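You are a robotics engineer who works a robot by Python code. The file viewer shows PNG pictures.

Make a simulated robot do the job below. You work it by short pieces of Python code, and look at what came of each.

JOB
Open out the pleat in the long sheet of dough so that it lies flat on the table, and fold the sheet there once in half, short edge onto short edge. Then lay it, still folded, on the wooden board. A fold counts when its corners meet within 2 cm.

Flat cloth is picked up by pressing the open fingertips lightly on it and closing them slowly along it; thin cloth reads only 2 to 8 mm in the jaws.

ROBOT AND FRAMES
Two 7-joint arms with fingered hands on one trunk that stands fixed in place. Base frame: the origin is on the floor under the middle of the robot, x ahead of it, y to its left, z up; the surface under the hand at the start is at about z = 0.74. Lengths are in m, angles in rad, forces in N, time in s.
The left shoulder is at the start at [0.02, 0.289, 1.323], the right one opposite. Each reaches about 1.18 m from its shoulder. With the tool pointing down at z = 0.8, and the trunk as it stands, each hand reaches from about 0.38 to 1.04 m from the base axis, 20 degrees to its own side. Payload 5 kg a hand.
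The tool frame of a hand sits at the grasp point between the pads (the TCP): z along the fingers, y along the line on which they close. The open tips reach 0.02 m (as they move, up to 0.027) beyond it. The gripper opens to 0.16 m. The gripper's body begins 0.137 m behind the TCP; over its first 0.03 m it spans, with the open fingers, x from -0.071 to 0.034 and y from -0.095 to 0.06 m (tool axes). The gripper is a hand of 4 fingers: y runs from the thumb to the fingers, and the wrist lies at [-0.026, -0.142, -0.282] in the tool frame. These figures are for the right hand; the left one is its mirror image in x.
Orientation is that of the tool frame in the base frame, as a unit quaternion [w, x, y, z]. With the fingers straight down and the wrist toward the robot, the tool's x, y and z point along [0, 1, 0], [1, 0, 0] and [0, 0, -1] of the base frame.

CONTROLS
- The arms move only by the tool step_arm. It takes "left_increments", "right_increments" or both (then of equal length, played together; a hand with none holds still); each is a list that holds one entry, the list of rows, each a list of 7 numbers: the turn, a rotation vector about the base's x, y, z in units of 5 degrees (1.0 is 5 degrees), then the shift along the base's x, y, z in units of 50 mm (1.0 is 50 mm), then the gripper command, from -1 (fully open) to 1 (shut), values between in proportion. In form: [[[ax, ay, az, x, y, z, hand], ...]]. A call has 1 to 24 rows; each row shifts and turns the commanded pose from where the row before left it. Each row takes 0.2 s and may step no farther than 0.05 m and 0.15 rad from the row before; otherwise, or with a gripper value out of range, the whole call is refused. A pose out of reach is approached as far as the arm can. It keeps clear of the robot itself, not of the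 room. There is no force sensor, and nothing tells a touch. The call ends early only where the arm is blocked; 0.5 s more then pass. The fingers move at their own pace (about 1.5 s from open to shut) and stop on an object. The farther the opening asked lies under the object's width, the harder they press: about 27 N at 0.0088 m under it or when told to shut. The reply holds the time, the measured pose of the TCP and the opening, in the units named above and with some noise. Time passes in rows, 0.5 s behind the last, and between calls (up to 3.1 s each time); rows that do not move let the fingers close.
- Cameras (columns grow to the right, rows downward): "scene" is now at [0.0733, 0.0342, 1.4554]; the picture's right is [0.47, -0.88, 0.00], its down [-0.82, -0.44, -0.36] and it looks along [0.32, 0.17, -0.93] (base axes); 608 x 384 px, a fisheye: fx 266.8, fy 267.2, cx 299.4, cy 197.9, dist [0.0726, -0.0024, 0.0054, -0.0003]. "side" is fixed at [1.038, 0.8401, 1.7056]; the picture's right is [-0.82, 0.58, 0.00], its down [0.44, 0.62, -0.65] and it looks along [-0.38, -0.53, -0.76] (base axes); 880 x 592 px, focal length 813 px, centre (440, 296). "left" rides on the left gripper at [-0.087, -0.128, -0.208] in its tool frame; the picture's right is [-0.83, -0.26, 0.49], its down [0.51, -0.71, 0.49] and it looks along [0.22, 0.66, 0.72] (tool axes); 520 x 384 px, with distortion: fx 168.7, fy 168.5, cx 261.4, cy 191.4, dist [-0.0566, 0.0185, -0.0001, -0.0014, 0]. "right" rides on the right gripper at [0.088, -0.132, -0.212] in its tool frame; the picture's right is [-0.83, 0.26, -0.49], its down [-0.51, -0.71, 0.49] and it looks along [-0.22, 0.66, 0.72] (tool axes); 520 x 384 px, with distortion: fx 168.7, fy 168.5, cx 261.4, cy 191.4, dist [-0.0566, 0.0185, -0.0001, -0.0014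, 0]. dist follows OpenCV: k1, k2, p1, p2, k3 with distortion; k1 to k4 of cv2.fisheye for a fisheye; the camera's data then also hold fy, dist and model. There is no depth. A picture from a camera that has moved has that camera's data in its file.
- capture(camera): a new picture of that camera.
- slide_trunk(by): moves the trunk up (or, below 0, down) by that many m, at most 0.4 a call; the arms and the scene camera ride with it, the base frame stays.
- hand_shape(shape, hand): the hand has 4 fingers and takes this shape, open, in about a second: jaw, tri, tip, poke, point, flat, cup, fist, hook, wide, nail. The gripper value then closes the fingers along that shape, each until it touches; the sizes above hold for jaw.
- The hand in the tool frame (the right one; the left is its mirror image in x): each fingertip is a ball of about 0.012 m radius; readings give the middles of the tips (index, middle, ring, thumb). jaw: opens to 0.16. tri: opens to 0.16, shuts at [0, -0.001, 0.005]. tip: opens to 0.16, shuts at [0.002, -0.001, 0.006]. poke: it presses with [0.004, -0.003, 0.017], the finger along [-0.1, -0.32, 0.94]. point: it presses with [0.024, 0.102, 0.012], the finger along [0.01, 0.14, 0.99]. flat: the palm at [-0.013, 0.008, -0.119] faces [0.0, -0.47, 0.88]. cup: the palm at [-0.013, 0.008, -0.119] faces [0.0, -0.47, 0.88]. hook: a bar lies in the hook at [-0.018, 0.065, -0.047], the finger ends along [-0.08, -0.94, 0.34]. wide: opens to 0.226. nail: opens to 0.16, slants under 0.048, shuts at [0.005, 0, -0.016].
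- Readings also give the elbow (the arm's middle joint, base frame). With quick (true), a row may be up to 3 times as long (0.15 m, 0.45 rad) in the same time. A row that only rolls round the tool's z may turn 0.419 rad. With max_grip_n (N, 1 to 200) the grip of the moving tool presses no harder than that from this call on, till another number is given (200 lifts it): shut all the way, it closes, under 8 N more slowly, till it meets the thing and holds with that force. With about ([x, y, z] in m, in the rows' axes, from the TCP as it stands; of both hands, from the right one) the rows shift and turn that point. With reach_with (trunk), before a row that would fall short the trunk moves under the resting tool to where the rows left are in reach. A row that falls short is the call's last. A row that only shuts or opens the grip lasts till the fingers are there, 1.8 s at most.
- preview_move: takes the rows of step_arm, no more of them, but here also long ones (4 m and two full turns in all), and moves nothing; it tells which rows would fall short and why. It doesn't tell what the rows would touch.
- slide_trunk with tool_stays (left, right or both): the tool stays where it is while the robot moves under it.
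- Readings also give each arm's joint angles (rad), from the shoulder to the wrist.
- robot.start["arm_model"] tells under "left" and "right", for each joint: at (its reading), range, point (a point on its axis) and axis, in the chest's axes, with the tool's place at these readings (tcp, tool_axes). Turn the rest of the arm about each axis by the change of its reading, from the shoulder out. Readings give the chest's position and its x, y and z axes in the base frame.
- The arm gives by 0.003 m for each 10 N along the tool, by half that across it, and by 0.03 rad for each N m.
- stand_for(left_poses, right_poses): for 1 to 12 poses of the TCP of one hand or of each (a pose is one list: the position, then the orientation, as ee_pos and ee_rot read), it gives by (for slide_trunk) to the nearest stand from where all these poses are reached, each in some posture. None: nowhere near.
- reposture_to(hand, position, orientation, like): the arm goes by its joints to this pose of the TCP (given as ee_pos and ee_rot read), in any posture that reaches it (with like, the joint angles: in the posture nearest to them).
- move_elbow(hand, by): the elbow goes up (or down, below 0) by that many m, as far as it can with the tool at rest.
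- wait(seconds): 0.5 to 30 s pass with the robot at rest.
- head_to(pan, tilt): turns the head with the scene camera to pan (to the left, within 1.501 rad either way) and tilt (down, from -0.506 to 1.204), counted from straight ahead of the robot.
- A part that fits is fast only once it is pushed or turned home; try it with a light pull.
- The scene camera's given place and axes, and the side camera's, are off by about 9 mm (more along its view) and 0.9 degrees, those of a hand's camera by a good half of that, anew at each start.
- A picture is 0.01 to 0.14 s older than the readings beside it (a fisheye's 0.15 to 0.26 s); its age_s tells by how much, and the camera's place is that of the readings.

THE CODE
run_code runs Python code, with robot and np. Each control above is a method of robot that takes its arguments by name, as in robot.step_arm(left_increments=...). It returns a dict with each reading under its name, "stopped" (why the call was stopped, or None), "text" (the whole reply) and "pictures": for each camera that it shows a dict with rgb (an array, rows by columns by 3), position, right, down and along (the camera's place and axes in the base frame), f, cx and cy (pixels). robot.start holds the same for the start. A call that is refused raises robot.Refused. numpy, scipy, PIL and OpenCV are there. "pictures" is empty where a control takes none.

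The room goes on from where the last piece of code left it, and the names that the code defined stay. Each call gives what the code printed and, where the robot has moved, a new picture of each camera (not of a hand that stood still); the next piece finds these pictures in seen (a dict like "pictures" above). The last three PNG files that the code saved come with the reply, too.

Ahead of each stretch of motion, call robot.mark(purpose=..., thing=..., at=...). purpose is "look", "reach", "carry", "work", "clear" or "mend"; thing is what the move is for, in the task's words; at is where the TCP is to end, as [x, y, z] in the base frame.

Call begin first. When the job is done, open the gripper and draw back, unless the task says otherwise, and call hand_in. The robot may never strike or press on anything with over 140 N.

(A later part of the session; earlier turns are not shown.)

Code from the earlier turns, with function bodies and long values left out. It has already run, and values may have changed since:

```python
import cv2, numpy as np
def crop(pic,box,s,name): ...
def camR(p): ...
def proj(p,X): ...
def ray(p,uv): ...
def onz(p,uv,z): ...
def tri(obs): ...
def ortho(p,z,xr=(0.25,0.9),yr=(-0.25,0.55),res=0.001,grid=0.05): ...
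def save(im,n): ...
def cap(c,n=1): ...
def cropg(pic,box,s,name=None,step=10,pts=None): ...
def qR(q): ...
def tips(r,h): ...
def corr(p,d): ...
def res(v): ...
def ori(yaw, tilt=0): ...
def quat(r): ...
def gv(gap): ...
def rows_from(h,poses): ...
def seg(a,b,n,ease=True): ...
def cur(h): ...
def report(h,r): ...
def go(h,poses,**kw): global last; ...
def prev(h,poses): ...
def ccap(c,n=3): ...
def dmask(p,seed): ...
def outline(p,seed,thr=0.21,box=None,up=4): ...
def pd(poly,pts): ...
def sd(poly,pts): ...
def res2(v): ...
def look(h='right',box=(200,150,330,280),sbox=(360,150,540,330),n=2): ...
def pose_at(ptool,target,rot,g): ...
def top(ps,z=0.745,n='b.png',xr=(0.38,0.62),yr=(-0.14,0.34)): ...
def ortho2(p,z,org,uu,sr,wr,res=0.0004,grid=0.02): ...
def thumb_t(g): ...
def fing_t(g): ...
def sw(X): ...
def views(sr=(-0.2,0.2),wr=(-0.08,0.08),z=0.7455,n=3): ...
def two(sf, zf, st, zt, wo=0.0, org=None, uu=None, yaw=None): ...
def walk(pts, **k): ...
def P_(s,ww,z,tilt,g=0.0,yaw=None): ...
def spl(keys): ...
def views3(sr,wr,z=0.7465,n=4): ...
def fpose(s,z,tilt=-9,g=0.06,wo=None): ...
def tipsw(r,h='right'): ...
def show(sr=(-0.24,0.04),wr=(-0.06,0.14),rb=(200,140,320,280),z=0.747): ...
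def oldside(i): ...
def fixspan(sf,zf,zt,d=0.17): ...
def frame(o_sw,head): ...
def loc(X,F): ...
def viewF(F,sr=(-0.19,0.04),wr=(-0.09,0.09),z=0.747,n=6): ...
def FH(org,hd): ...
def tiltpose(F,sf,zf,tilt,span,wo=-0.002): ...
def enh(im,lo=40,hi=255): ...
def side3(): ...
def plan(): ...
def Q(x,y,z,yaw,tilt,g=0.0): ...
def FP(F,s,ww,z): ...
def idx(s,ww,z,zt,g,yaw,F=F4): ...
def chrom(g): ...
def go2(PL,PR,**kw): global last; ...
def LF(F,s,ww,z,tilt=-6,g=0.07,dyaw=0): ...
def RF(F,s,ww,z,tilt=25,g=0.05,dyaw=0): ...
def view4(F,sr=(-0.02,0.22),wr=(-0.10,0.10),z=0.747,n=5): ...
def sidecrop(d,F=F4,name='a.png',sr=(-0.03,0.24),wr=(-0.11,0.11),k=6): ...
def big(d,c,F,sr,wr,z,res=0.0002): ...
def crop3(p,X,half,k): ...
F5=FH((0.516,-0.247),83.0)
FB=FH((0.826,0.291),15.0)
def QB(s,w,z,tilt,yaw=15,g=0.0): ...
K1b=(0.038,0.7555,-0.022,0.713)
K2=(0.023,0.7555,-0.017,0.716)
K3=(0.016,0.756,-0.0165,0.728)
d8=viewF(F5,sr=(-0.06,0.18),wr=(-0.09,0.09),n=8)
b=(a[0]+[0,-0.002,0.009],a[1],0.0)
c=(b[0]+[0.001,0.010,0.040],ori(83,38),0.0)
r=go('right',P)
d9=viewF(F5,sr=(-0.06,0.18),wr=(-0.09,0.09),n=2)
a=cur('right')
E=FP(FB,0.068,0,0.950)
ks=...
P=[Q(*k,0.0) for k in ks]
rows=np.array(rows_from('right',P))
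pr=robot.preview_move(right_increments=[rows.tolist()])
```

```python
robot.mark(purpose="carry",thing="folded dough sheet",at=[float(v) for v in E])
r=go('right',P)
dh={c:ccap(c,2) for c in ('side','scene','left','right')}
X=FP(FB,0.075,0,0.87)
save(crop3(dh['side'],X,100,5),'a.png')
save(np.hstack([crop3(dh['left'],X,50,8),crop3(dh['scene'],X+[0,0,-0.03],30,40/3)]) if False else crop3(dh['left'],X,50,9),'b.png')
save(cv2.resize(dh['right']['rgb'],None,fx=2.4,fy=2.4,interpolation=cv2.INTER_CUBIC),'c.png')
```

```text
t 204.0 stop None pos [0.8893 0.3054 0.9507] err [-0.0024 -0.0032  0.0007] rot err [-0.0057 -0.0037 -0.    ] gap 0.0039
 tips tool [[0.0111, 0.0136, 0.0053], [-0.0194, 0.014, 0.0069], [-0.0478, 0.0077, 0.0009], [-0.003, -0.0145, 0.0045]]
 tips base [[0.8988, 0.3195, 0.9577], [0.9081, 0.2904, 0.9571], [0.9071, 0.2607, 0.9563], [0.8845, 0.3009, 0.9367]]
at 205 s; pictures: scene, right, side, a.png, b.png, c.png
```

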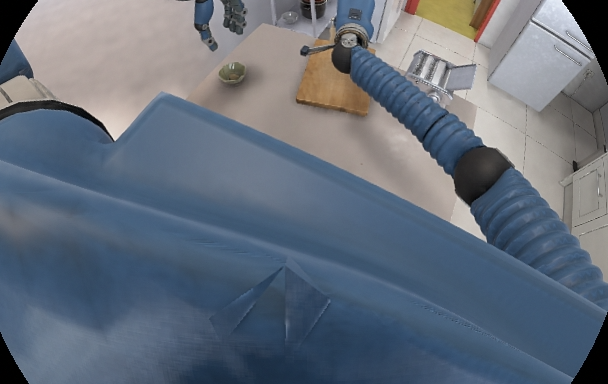

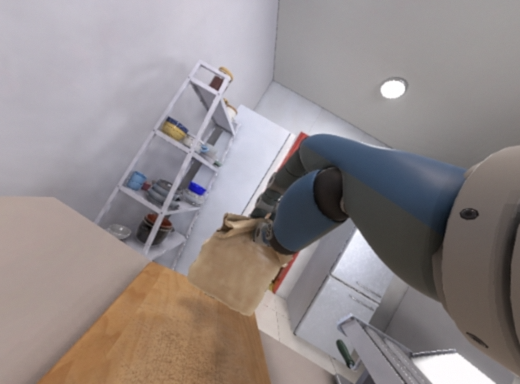

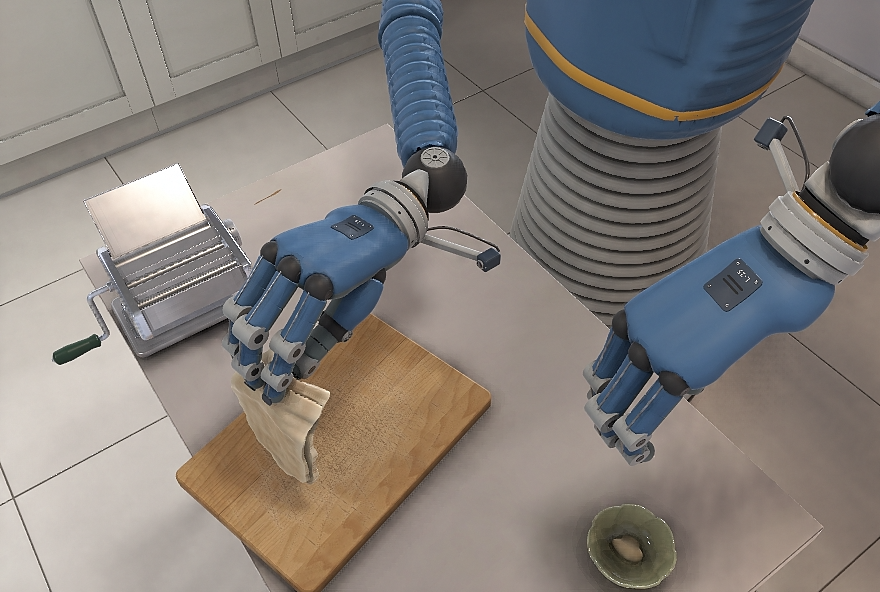

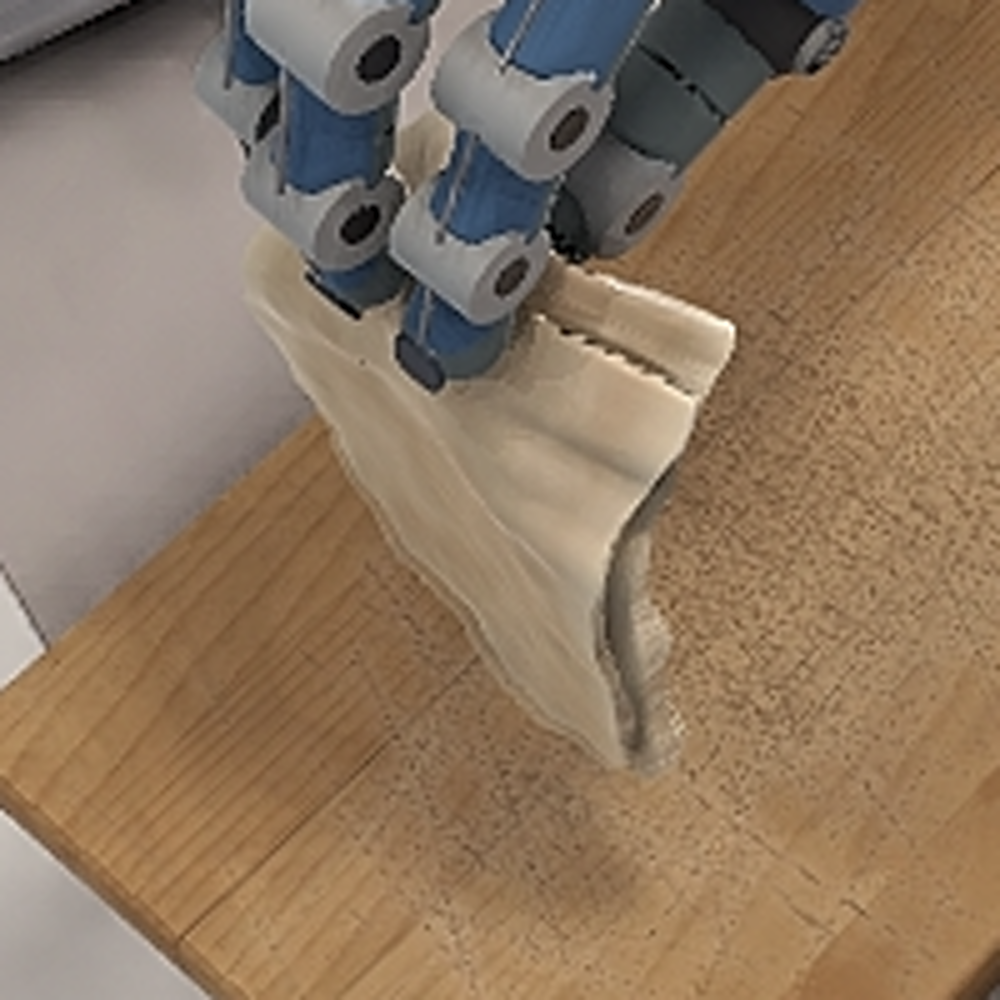

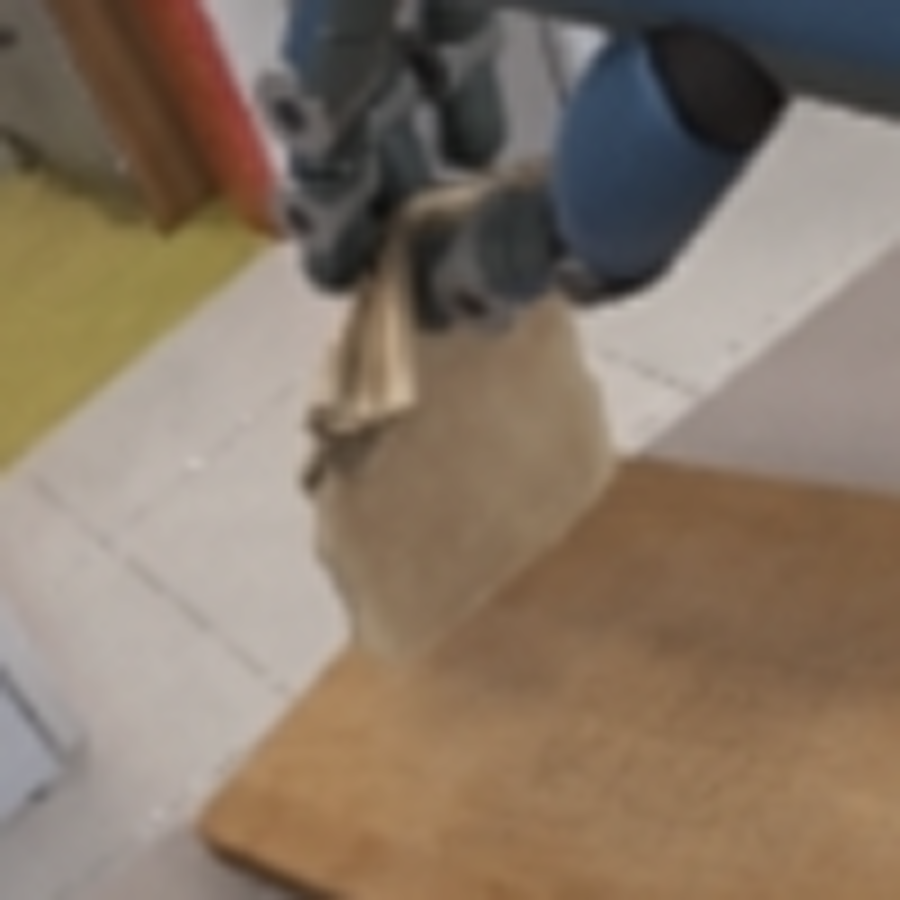

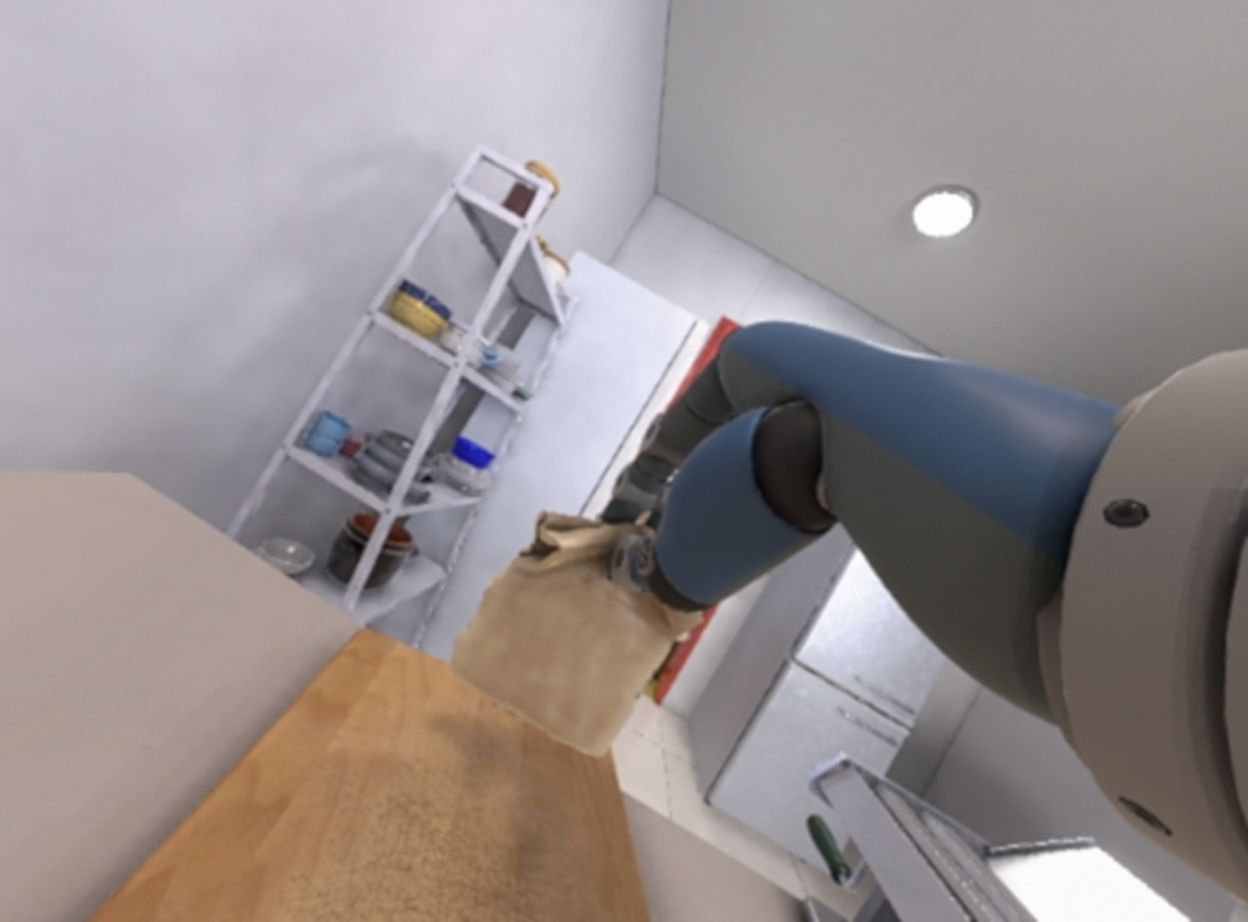

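```python
dh={c:ccap(c,8) for c in ('side','left','right')}
def vplane(p,F,s,wr,zr,res=0.0003,grid=0.02):
    ws=np.arange(wr[0],wr[1],res); zs=np.arange(zr[1],zr[0],-res); Z,W=np.meshgrid(zs,ws,indexing='ij')
    uu=F['uu']; ww=np.array([uu[1],-uu[0],0]); X=F['org']+uu*s+W.reshape(-1,1)*ww+Z.reshape(-1,1)*np.array([0,0,1.])
    uv=proj(p,X).reshape(*Z.shape,2).astype(np.float32); im=cv2.remap(p['rgb'],uv[...,0],uv[...,1],cv2.INTER_CUBIC); ov=im.copy()
    for x in np.arange(np.ceil(wr[0]/grid)*grid,wr[1],grid):
        k=int(round((x-wr[0])/res)); cv2.line(ov,(k,0),(k,im.shape[0]),(0,0,255),1)
        for q in (im,ov): cv2.putText(q,'%.2f'%x,(k+2,12),0,0.4,(255,255,0),1)
    for z in np.arange(np.ceil(zr[0]/grid)*grid,zr[1],grid):
        k=int(round((zr[1]-z)/res)); cv2.line(ov,(0,k),(im.shape[1],k),(0,0,255),1)
        for q in (im,ov): cv2.putText(q,'%.2f'%z,(2,k-2),0,0.4,(255,255,0),1)
    return cv2.addWeighted(im,0.75,ov,0.25,0)
save(np.hstack([vplane(dh[c],FB,0.085,(-0.09,0.09),(0.76,0.98)) for c in ('right','left','side')]),'a.png')
print(loc(dh['right']['position'],FB),loc(dh['left']['position'],FB),loc(dh['side']['position'],FB)); print(loc(tips(r,'right'),FB))
save(crop3(dh['right'],FP(FB,0.085,0,0.87),65,8),'b.png')
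```

```text
[[-0.1861 -0.0833  0.9833]] [[-0.3276 -0.3147  1.2004]] [[ 0.3384 -0.4712  1.7062]]
[[ 0.0777 -0.0087  0.9577]
 [ 0.0791  0.0218  0.9571]
 [ 0.0705  0.0502  0.9563]
 [ 0.059   0.0056  0.9367]]
at 206 s; pictures: a.png, b.png
```

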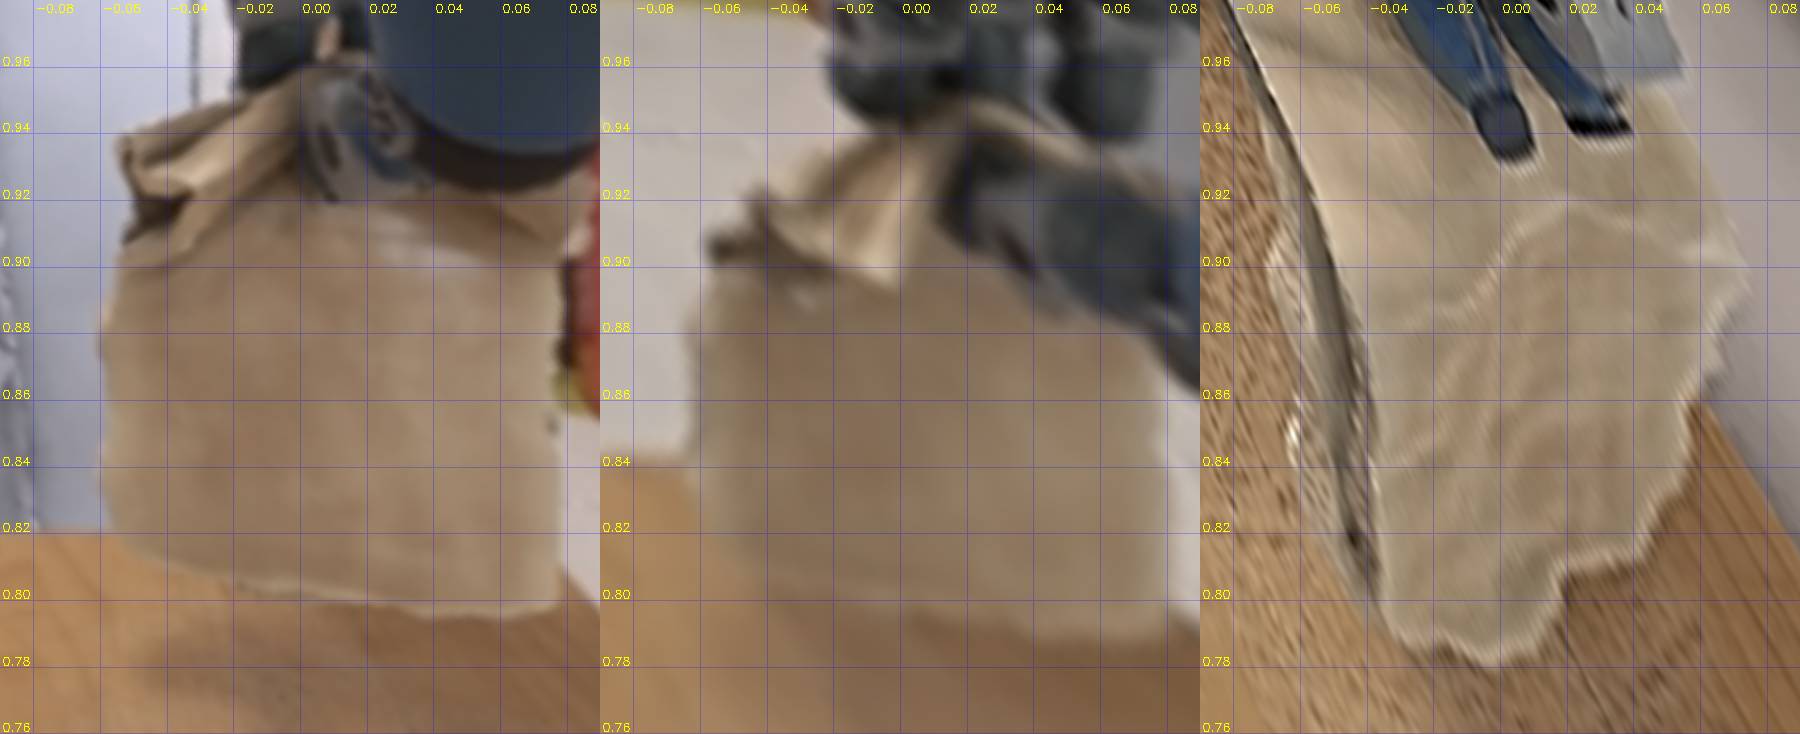

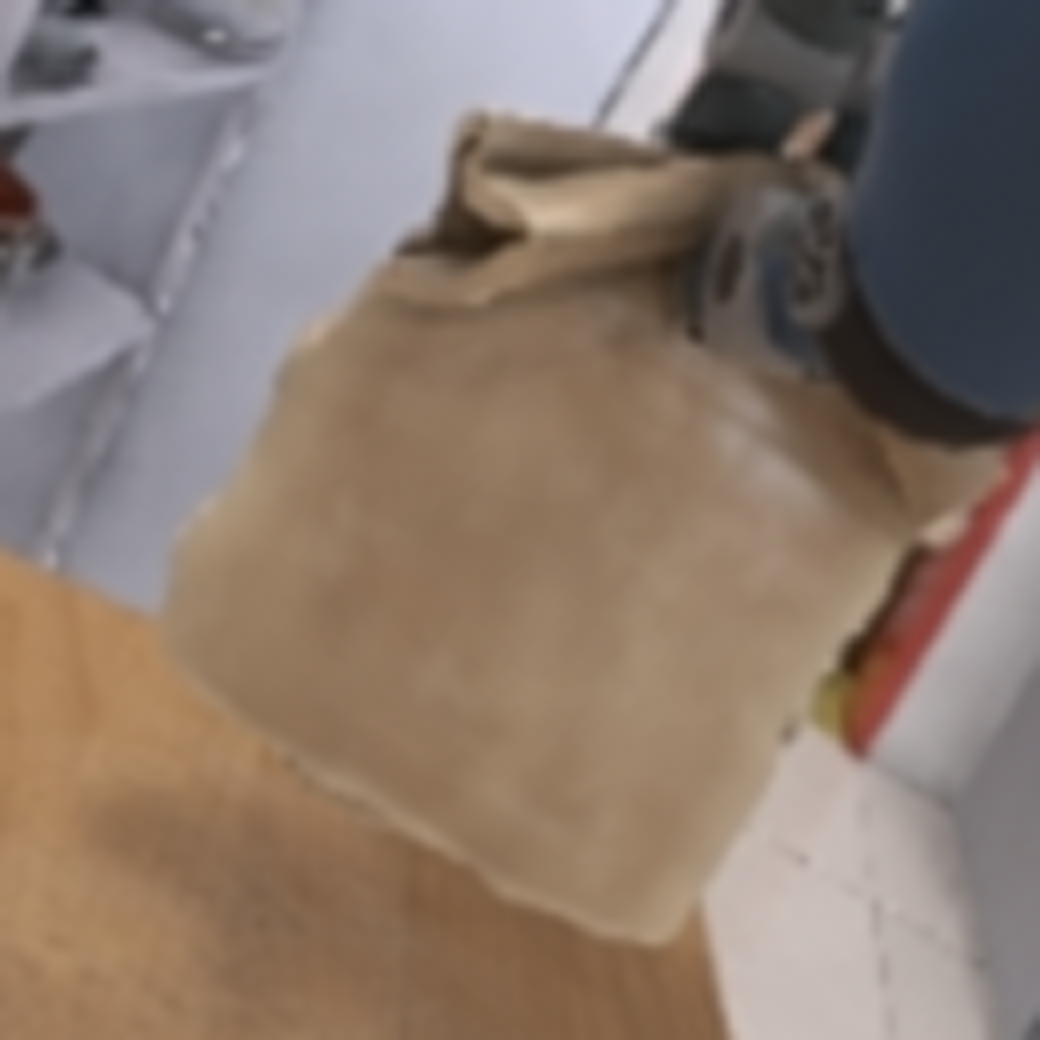

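```python
def laypath(s0,t0,yaw=18,w0=-0.006):
    ks=spl([[0,0.068,0.0,0.950,50,15],[4,(0.068+s0)/2+0.006,-0.003,0.942,(50+t0)/2+3,16.5],[8,s0+0.004,w0,0.926,t0+2,yaw],[10,s0-0.008,w0,0.909,t0,yaw],[14,s0-0.055,w0,0.868,t0+2,yaw],[18,s0-0.112,w0,0.818,(t0+24)/2,yaw],[22,s0-0.152,w0,0.787,24,yaw],[24,s0-0.156,w0,0.783,25,yaw]])
    return [QB(k[0],k[1],k[2],k[3],k[4]) for k in ks]
for s0,t0,yw in ((0.055,0,18),(0.04,0,18),(0.03,-10,18),(0.02,-10,18)):
    P=laypath(s0,t0,yw); rows=np.array(rows_from('right',P))
    print(s0,t0,np.linalg.norm(rows[:,:3],axis=1).max()*np.radians(5)); print(robot.preview_move(right_increments=[rows.tolist()])['text'])
```

```text
0.055 0 0.14100915042137677
right hand would fall short: row 7, 8 (row 7: joint 2 at its end (1 is at the shoulder); short by 0.005 m and 0.122 rad; another posture of the arm reaches the last pose; with reach_with the robot looks for a place from which the rows are in reach)
right fingertips at the last pose, as now bent (base frame): [[0.736, 0.282, 0.785], [0.746, 0.253, 0.785], [0.748, 0.224, 0.787], [0.715, 0.261, 0.776]]
0.04 0 0.14100915042137677
right hand would fall short: row 7, 8 (row 7: joint 2 at its end (1 is at the shoulder); short by 0.005 m and 0.122 rad; another posture of the arm reaches the last pose; with reach_with the robot looks for a place from which the rows are in reach)
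right fingertips at the last pose, as now bent (base frame): [[0.722, 0.279, 0.785], [0.731, 0.249, 0.785], [0.733, 0.22, 0.787], [0.701, 0.257, 0.776]]
0.03 -10 0.16943424028865528
right hand would fall short: row 6, 7, 8, 9, 10, 11, 12, 13, 14, 15 (row 6: joint 2 at its end (1 is at the shoulder); short by 0.003 m and 0.105 rad; another posture of the arm reaches the last pose; with reach_with the robot looks for a place from which the rows are in reach)
right fingertips at the last pose, as now bent (base frame): [[0.712, 0.276, 0.785], [0.722, 0.246, 0.785], [0.723, 0.217, 0.787], [0.691, 0.254, 0.776]]
0.02 -10 0.16943424028865528
right hand would fall short: row 6, 7, 8, 9, 10, 11, 12, 13, 14 (row 6: joint 2 at its end (1 is at the shoulder); short by 0.003 m and 0.07 rad; another posture of the arm reaches the last pose; with reach_with the robot looks for a place from which the rows are in reach)
right fingertips at the last pose, as now bent (base frame): [[0.703, 0.273, 0.785], [0.712, 0.244, 0.785], [0.714, 0.215, 0.787], [0.682, 0.252, 0.776]]
at 206 s; pictures: scene, side
```

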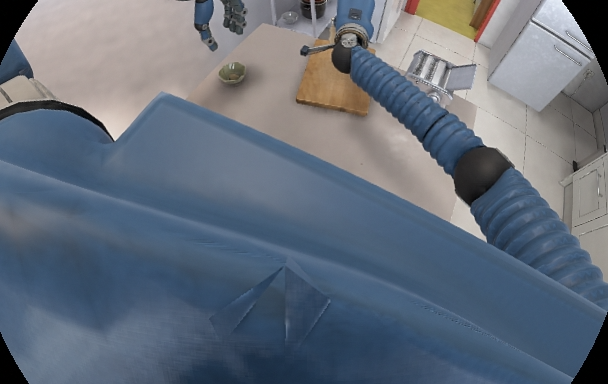

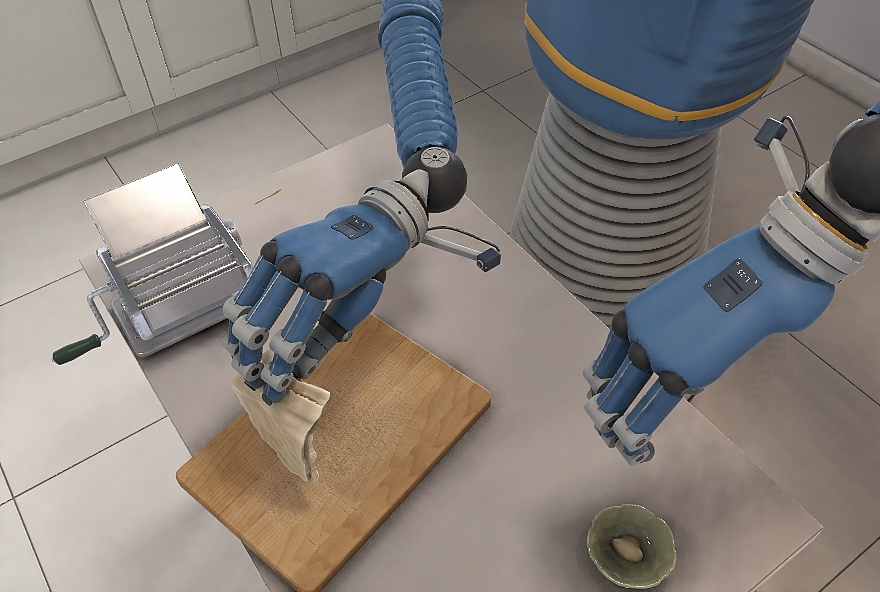

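```python
import re
for s0,t0,yw,w0 in ((0.04,8,18,-0.006),(0.04,14,18,-0.006),(0.04,20,18,-0.006),(0.04,4,18,0.012),(0.04,8,18,0.012),(0.04,4,24,0.0),(0.04,4,12,0.0),(0.03,4,18,0.01),(0.03,0,18,0.02),(0.05,10,18,0.0),(0.05,15,18,0.0)):
    P=laypath(s0,t0,yw,w0); rows=np.array(rows_from('right',P))
    print(s0,t0,yw,w0, robot.preview_move(right_increments=[rows.tolist()])['text'].split('\n')[0][:150])
print({k:(np.round(v,3) if not isinstance(v,(str,dict,type(None))) else None) for k,v in r.items() if 'joint' in k or 'chest' in k or 'elbow' in k})
print([j['range'] for j in robot.start['arm_model']['right']['joints']] if 'joints' in robot.start['arm_model']['right'] else robot.start['arm_model']['right'])
```

```text
0.04 8 18 -0.006 every row is in reach
0.04 14 18 -0.006 every row is in reach
0.04 20 18 -0.006 every row is in reach
0.04 4 18 0.012 right hand would fall short: row 8 (row 8: joint 2 at its end (1 is at the shoulder); short by 0.004 m and 0.035 rad; another posture of the arm reach
0.04 8 18 0.012 every row is in reach
0.04 4 24 0.0 right hand would fall short: row 8 (row 8: joint 2 at its end (1 is at the shoulder); short by 0.005 m and 0.052 rad; another posture of the arm reach
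0.04 4 12 0.0 right hand would fall short: row 7, 8 (row 7: joint 2 at its end (1 is at the shoulder); short by 0.003 m and 0.052 rad; another posture of the arm re
0.03 4 18 0.01 every row is in reach
0.03 0 18 0.02 right hand would fall short: row 8 (row 8: joint 2 at its end (1 is at the shoulder); short by 0.008 m and 0.07 rad; another posture of the arm reache
0.05 10 18 0.0 every row is in reach
0.05 15 18 0.0 every row is in reach
{'left_joint angles': array([ 2.765,  0.864, -0.321,  1.969, -1.005, -0.051, -0.033]), 'left_elbow': array([0.155, 0.635, 1.577]), 'right_joint angles': array([ 0.969, -0.23 ,  1.817,  0.897, -0.717,  0.819, -1.489]), 'right_elbow': array([ 0.377, -0.156,  1.088]), "right joints allow a turn about the tool's z of": array([ 0.349, -1.745]), 'chest position': array([0.009, 0.007, 1.321]), 'chest axes': array([[ 1.   ,  0.   , -0.007],
       [ 0.   ,  1.   , -0.005],
       [ 0.007,  0.005,  1.   ]])}
{'at': [2.53596, -0.33249, 0.17506, 1.9059, 1.01421, 0.0761, -0.64298], 'range': [[-1.15192, 2.96706], [-0.40143, 2.56563], [-2.56563, 2.56563], [0.03491, 2.51327], [-2.86234, 2.86234], [-2.00713, 2.00713], [-3.00197, 3.00197]], 'point': [[0.011, -0.213, 0.0002], [0.011, -0.2939, 0.0], [0.0825, -0.2504, 0.1048], [0.2764, -0.1433, 0.3288], [0.3771, -0.1241, 0.2385], [0.535, -0.1098, 0.0069], [0.5686, -0.1095, -0.0366]], 'axis': [[0.0, -1.0, -0.0036], [0.8259, 0.0021, -0.5638], [0.5329, 0.3236, 0.7819], [-0.3251, 0.9314, -0.1639], [0.5625, 0.0511, -0.8252], [-0.4737, -0.7981, -0.3723], [0.6124, 0.0053, -0.7905]], 'slides': [False, False, False, False, False, False, False], 'tcp': [0.6811, -0.0815, -0.273], 'tool_axes': [[-0.0004, 1.0, 0.0064], [0.9999, 0.0003, 0.0134], [0.0134, 0.0064, -0.9999]]}
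at 206 s; pictures: scene, side
```

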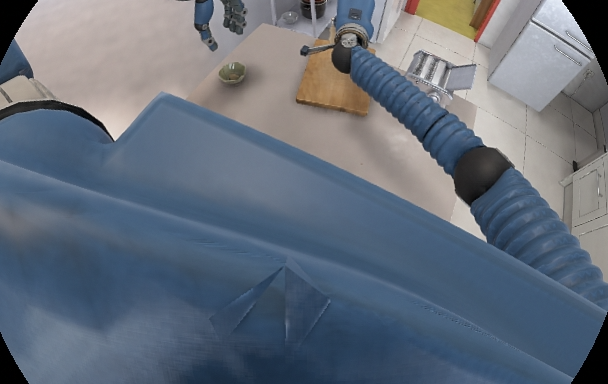

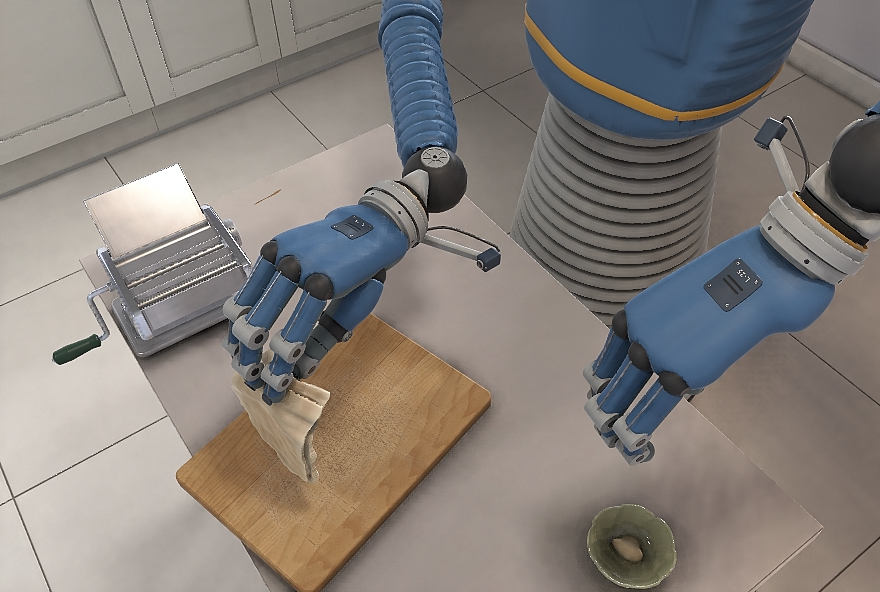

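```python
P=laypath(0.05,10,18,0.0)
P[-1]=(P[-1][0]+[0,0,0.002],P[-1][1],0.0); P[-2]=(P[-2][0]+[0,0,0.001],P[-2][1],0.0)
robot.mark(purpose="carry",thing="folded dough sheet",at=[float(v) for v in P[-1][0]])
r=go('right',P)
print(loc(tips(r,'right'),FB))
def viewB(sr=(-0.18,0.10),wr=(-0.11,0.11),z=0.765,n=6):
    d={c:ccap(c,n) for c in ('side','scene','right','left')}
    o={c:ortho2(p,z,FB['org'],FB['uu'],sr=sr,wr=wr) for c,p in d.items()}
    save(np.vstack([np.hstack([o['side'],o['scene']]),np.hstack([o['left'],o['right']])]),'b.png')
    save(crop3(d['side'],FP(FB,-0.04,0,0.77),100,5),'a.png'); return d
dB=viewB(n=3)
save(crop3(dB['right'],FP(FB,-0.10,-0.02,0.77),65,8),'c.png')
```

```text
t 210.9 stop None pos [0.7222 0.2595 0.7897] err [-0.0014 -0.0041  0.0047] rot err [ 0.0063 -0.0075  0.0041] gap 0.0026
 tips tool [[0.0105, 0.0129, 0.0069], [-0.0189, 0.014, 0.0052], [-0.0478, 0.0077, 0.0009], [-0.0029, -0.0152, 0.0045]]
 tips base [[0.7328, 0.274, 0.7891], [0.7422, 0.2462, 0.791], [0.7441, 0.2164, 0.792], [0.7119, 0.2531, 0.7791]]
[[-0.0944 -0.0077  0.7891]
 [-0.0925  0.0216  0.791 ]
 [-0.0984  0.0509  0.792 ]
 [-0.12    0.0071  0.7791]]
at 211 s; pictures: scene, right, side, b.png, a.png, c.png
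```

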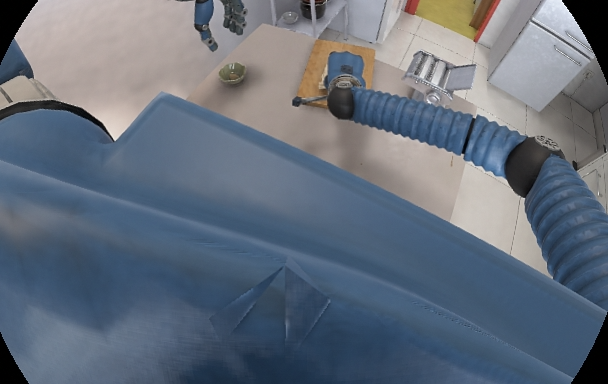

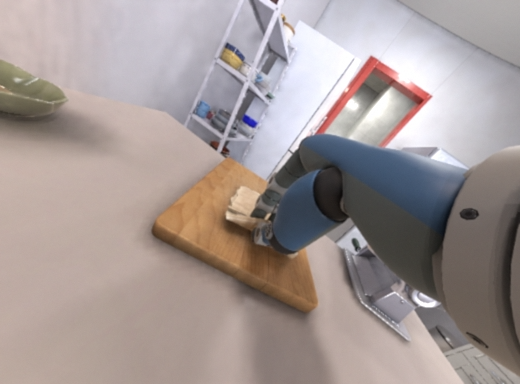

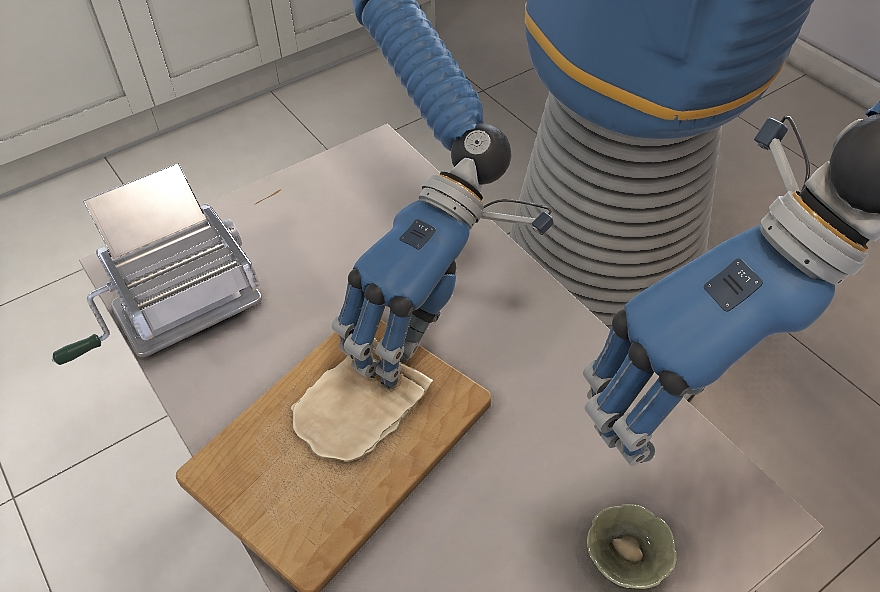

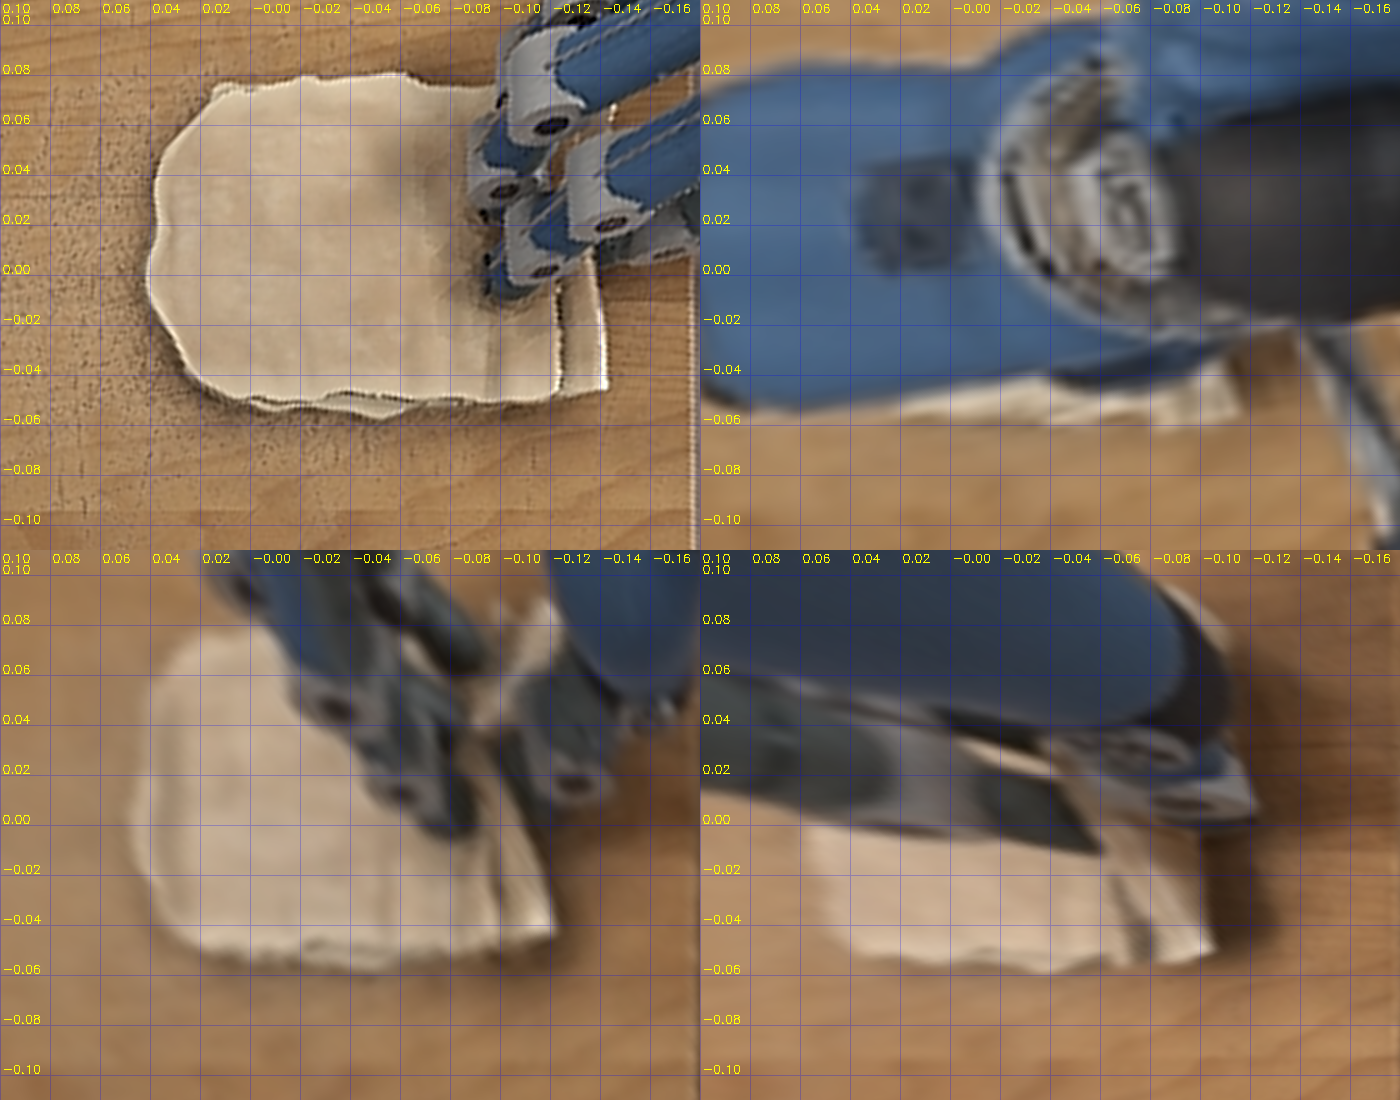

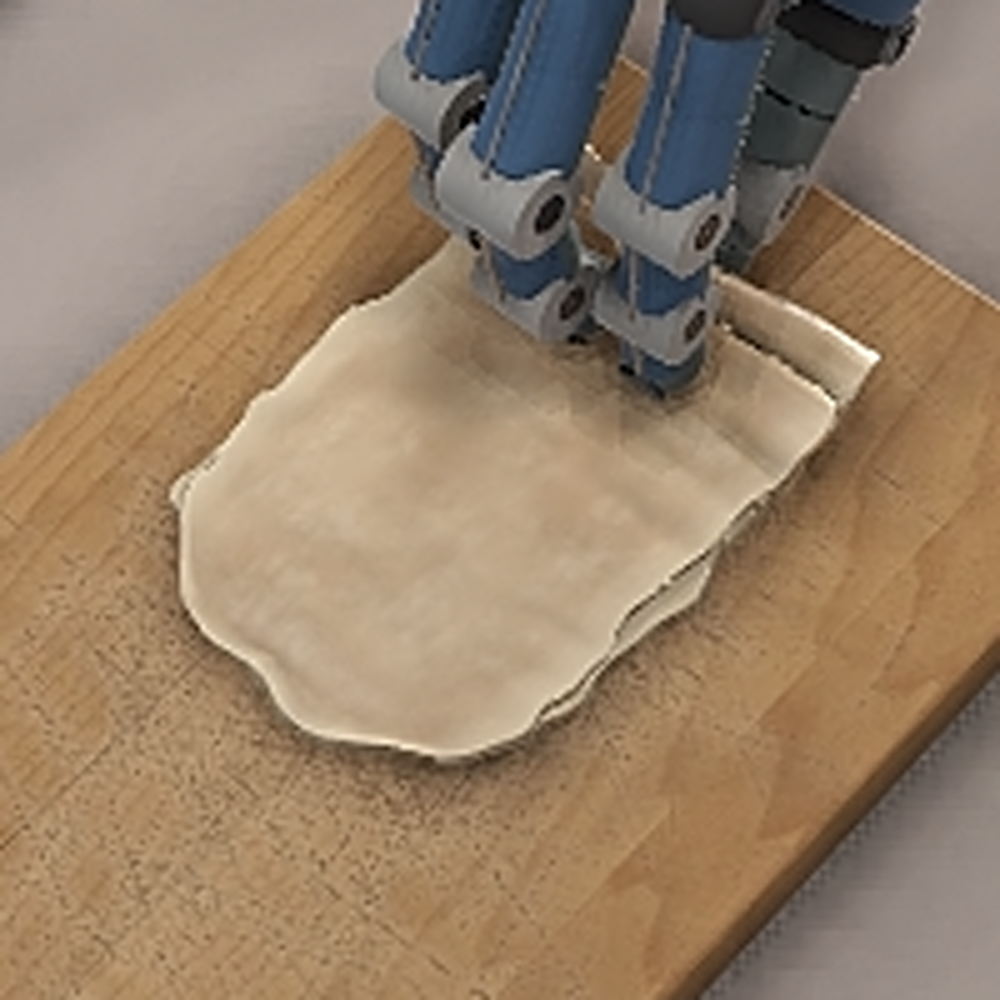

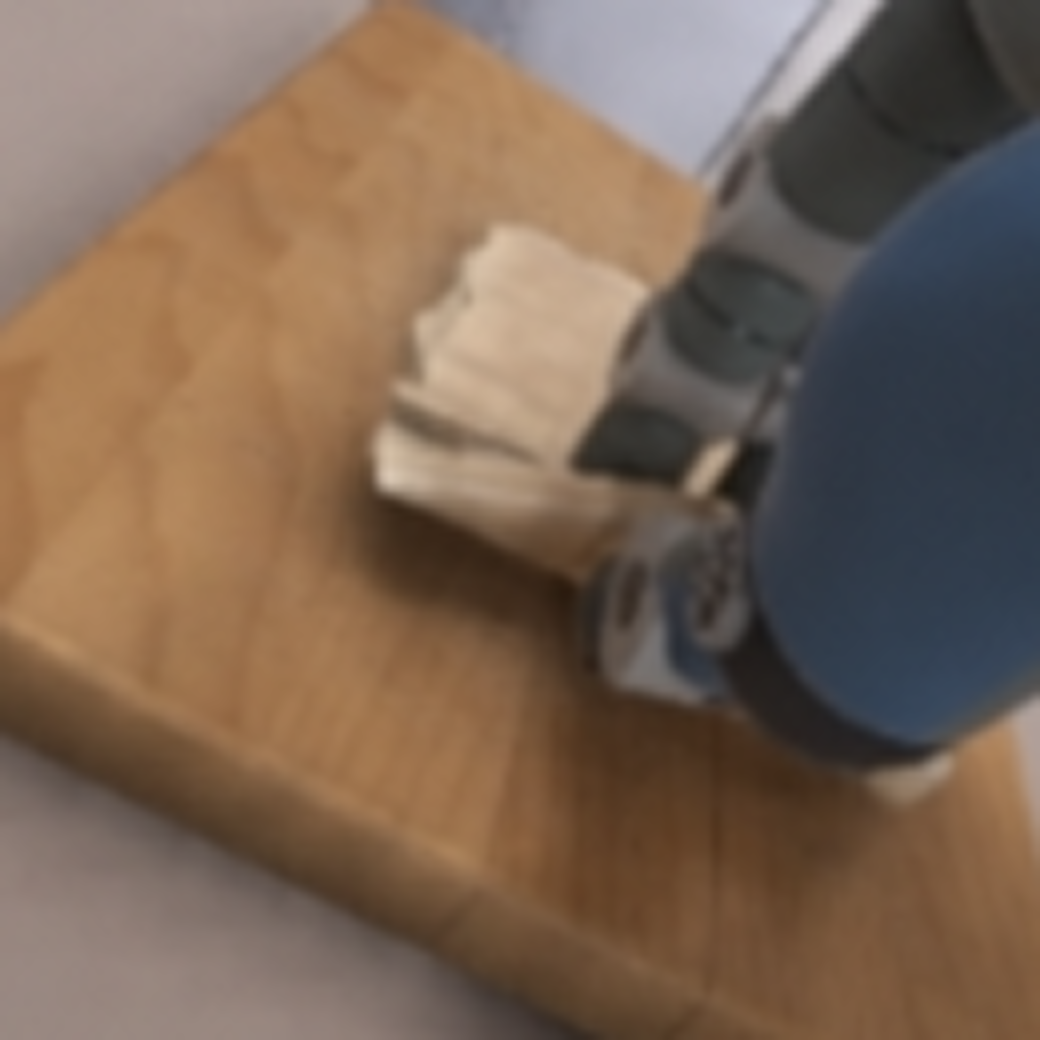

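```python
a=cur('right'); F6=FH(a[0][:2],18.0)
f0=loc(a[0]+a[1].apply(fing_t(0.0)),F6)[0]; t0=loc(a[0]+a[1].apply(thumb_t(0.0)),F6)[0]; print(f0,t0)
wo=f0[1]-0.002
k0=(f0[0],f0[2],t0[0],t0[2]); 
k1=(f0[0]-0.001,0.7795,t0[0]-0.016,0.7715); k2=(f0[0]-0.001,0.7790,t0[0]-0.058,0.7730); k3=(f0[0]+0.001,0.800,t0[0]-0.062,0.786); k4=(f0[0]-0.012,0.850,t0[0]-0.075,0.826)
P=walk([(0,k0),(3,k1),(4,k2),(1,k2),(2,k3),(3,k4)],wo=wo,**F6)
rows=np.array(rows_from('right',P)); print(np.round(rows,2))
t=robot.preview_move(right_increments=[rows.tolist()])['text']; print(t)
if t.startswith('every row'):
    robot.mark(purpose="clear",thing="folded dough sheet",at=[float(v) for v in P[-1][0]])
    r=go('right',P); print(loc(tips(r,'right'),FB))
    dB2=viewB(n=6); save(crop3(dB2['right'],FP(FB,-0.08,-0.02,0.77),65,8),'c.png')
```

```text
[0.0135 0.004  0.7844] [-0.0103 -0.      0.7748]
[[-0.3   0.93 -0.   -0.05 -0.01 -0.02  0.94]
 [-0.23  0.7   0.   -0.05 -0.02 -0.03  0.89]
 [-0.17  0.53  0.   -0.05 -0.02 -0.03  0.83]
 [-0.21  0.65 -0.   -0.09 -0.03  0.    0.7 ]
 [-0.14  0.43 -0.   -0.1  -0.03  0.    0.57]
 [-0.1   0.3   0.   -0.1  -0.03  0.    0.44]
 [-0.07  0.22  0.   -0.1  -0.03  0.    0.31]
 [ 0.    0.    0.    0.    0.    0.    0.31]
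 [ 0.16 -0.48  0.   -0.01 -0.    0.17  0.27]
 [ 0.14 -0.44 -0.   -0.01 -0.    0.17  0.22]
 [ 0.13 -0.4   0.   -0.09 -0.03  0.3   0.21]
 [ 0.13 -0.4   0.   -0.09 -0.03  0.3   0.21]
 [ 0.13 -0.39 -0.   -0.09 -0.03  0.3   0.2 ]]
every row is in reach
right fingertips at the last pose, as now bent (base frame): [[0.692, 0.261, 0.845], [0.701, 0.233, 0.846], [0.704, 0.203, 0.849], [0.67, 0.24, 0.84]]
t 214.0 stop None pos [0.6808 0.2443 0.8474] err [-0.0022 -0.0061  0.0038] rot err [ 0.0093 -0.0078 -0.0003] gap 0.0628
 tips tool [[0.0094, 0.0437, 0.0051], [-0.0198, 0.0443, 0.0057], [-0.0484, 0.045, 0.0006], [-0.0001, -0.0454, 0.0053]]
 tips base [[0.7191, 0.2666, 0.8553], [0.7288, 0.239, 0.8547], [0.7369, 0.2115, 0.8596], [0.641, 0.2314, 0.8291]]
[[-0.1096 -0.0041  0.8553]
 [-0.1073  0.0251  0.8547]
 [-0.1067  0.0537  0.8596]
 [-0.1942  0.0097  0.8291]]
at 214 s; pictures: scene, right, side, b.png, a.png, c.png
```

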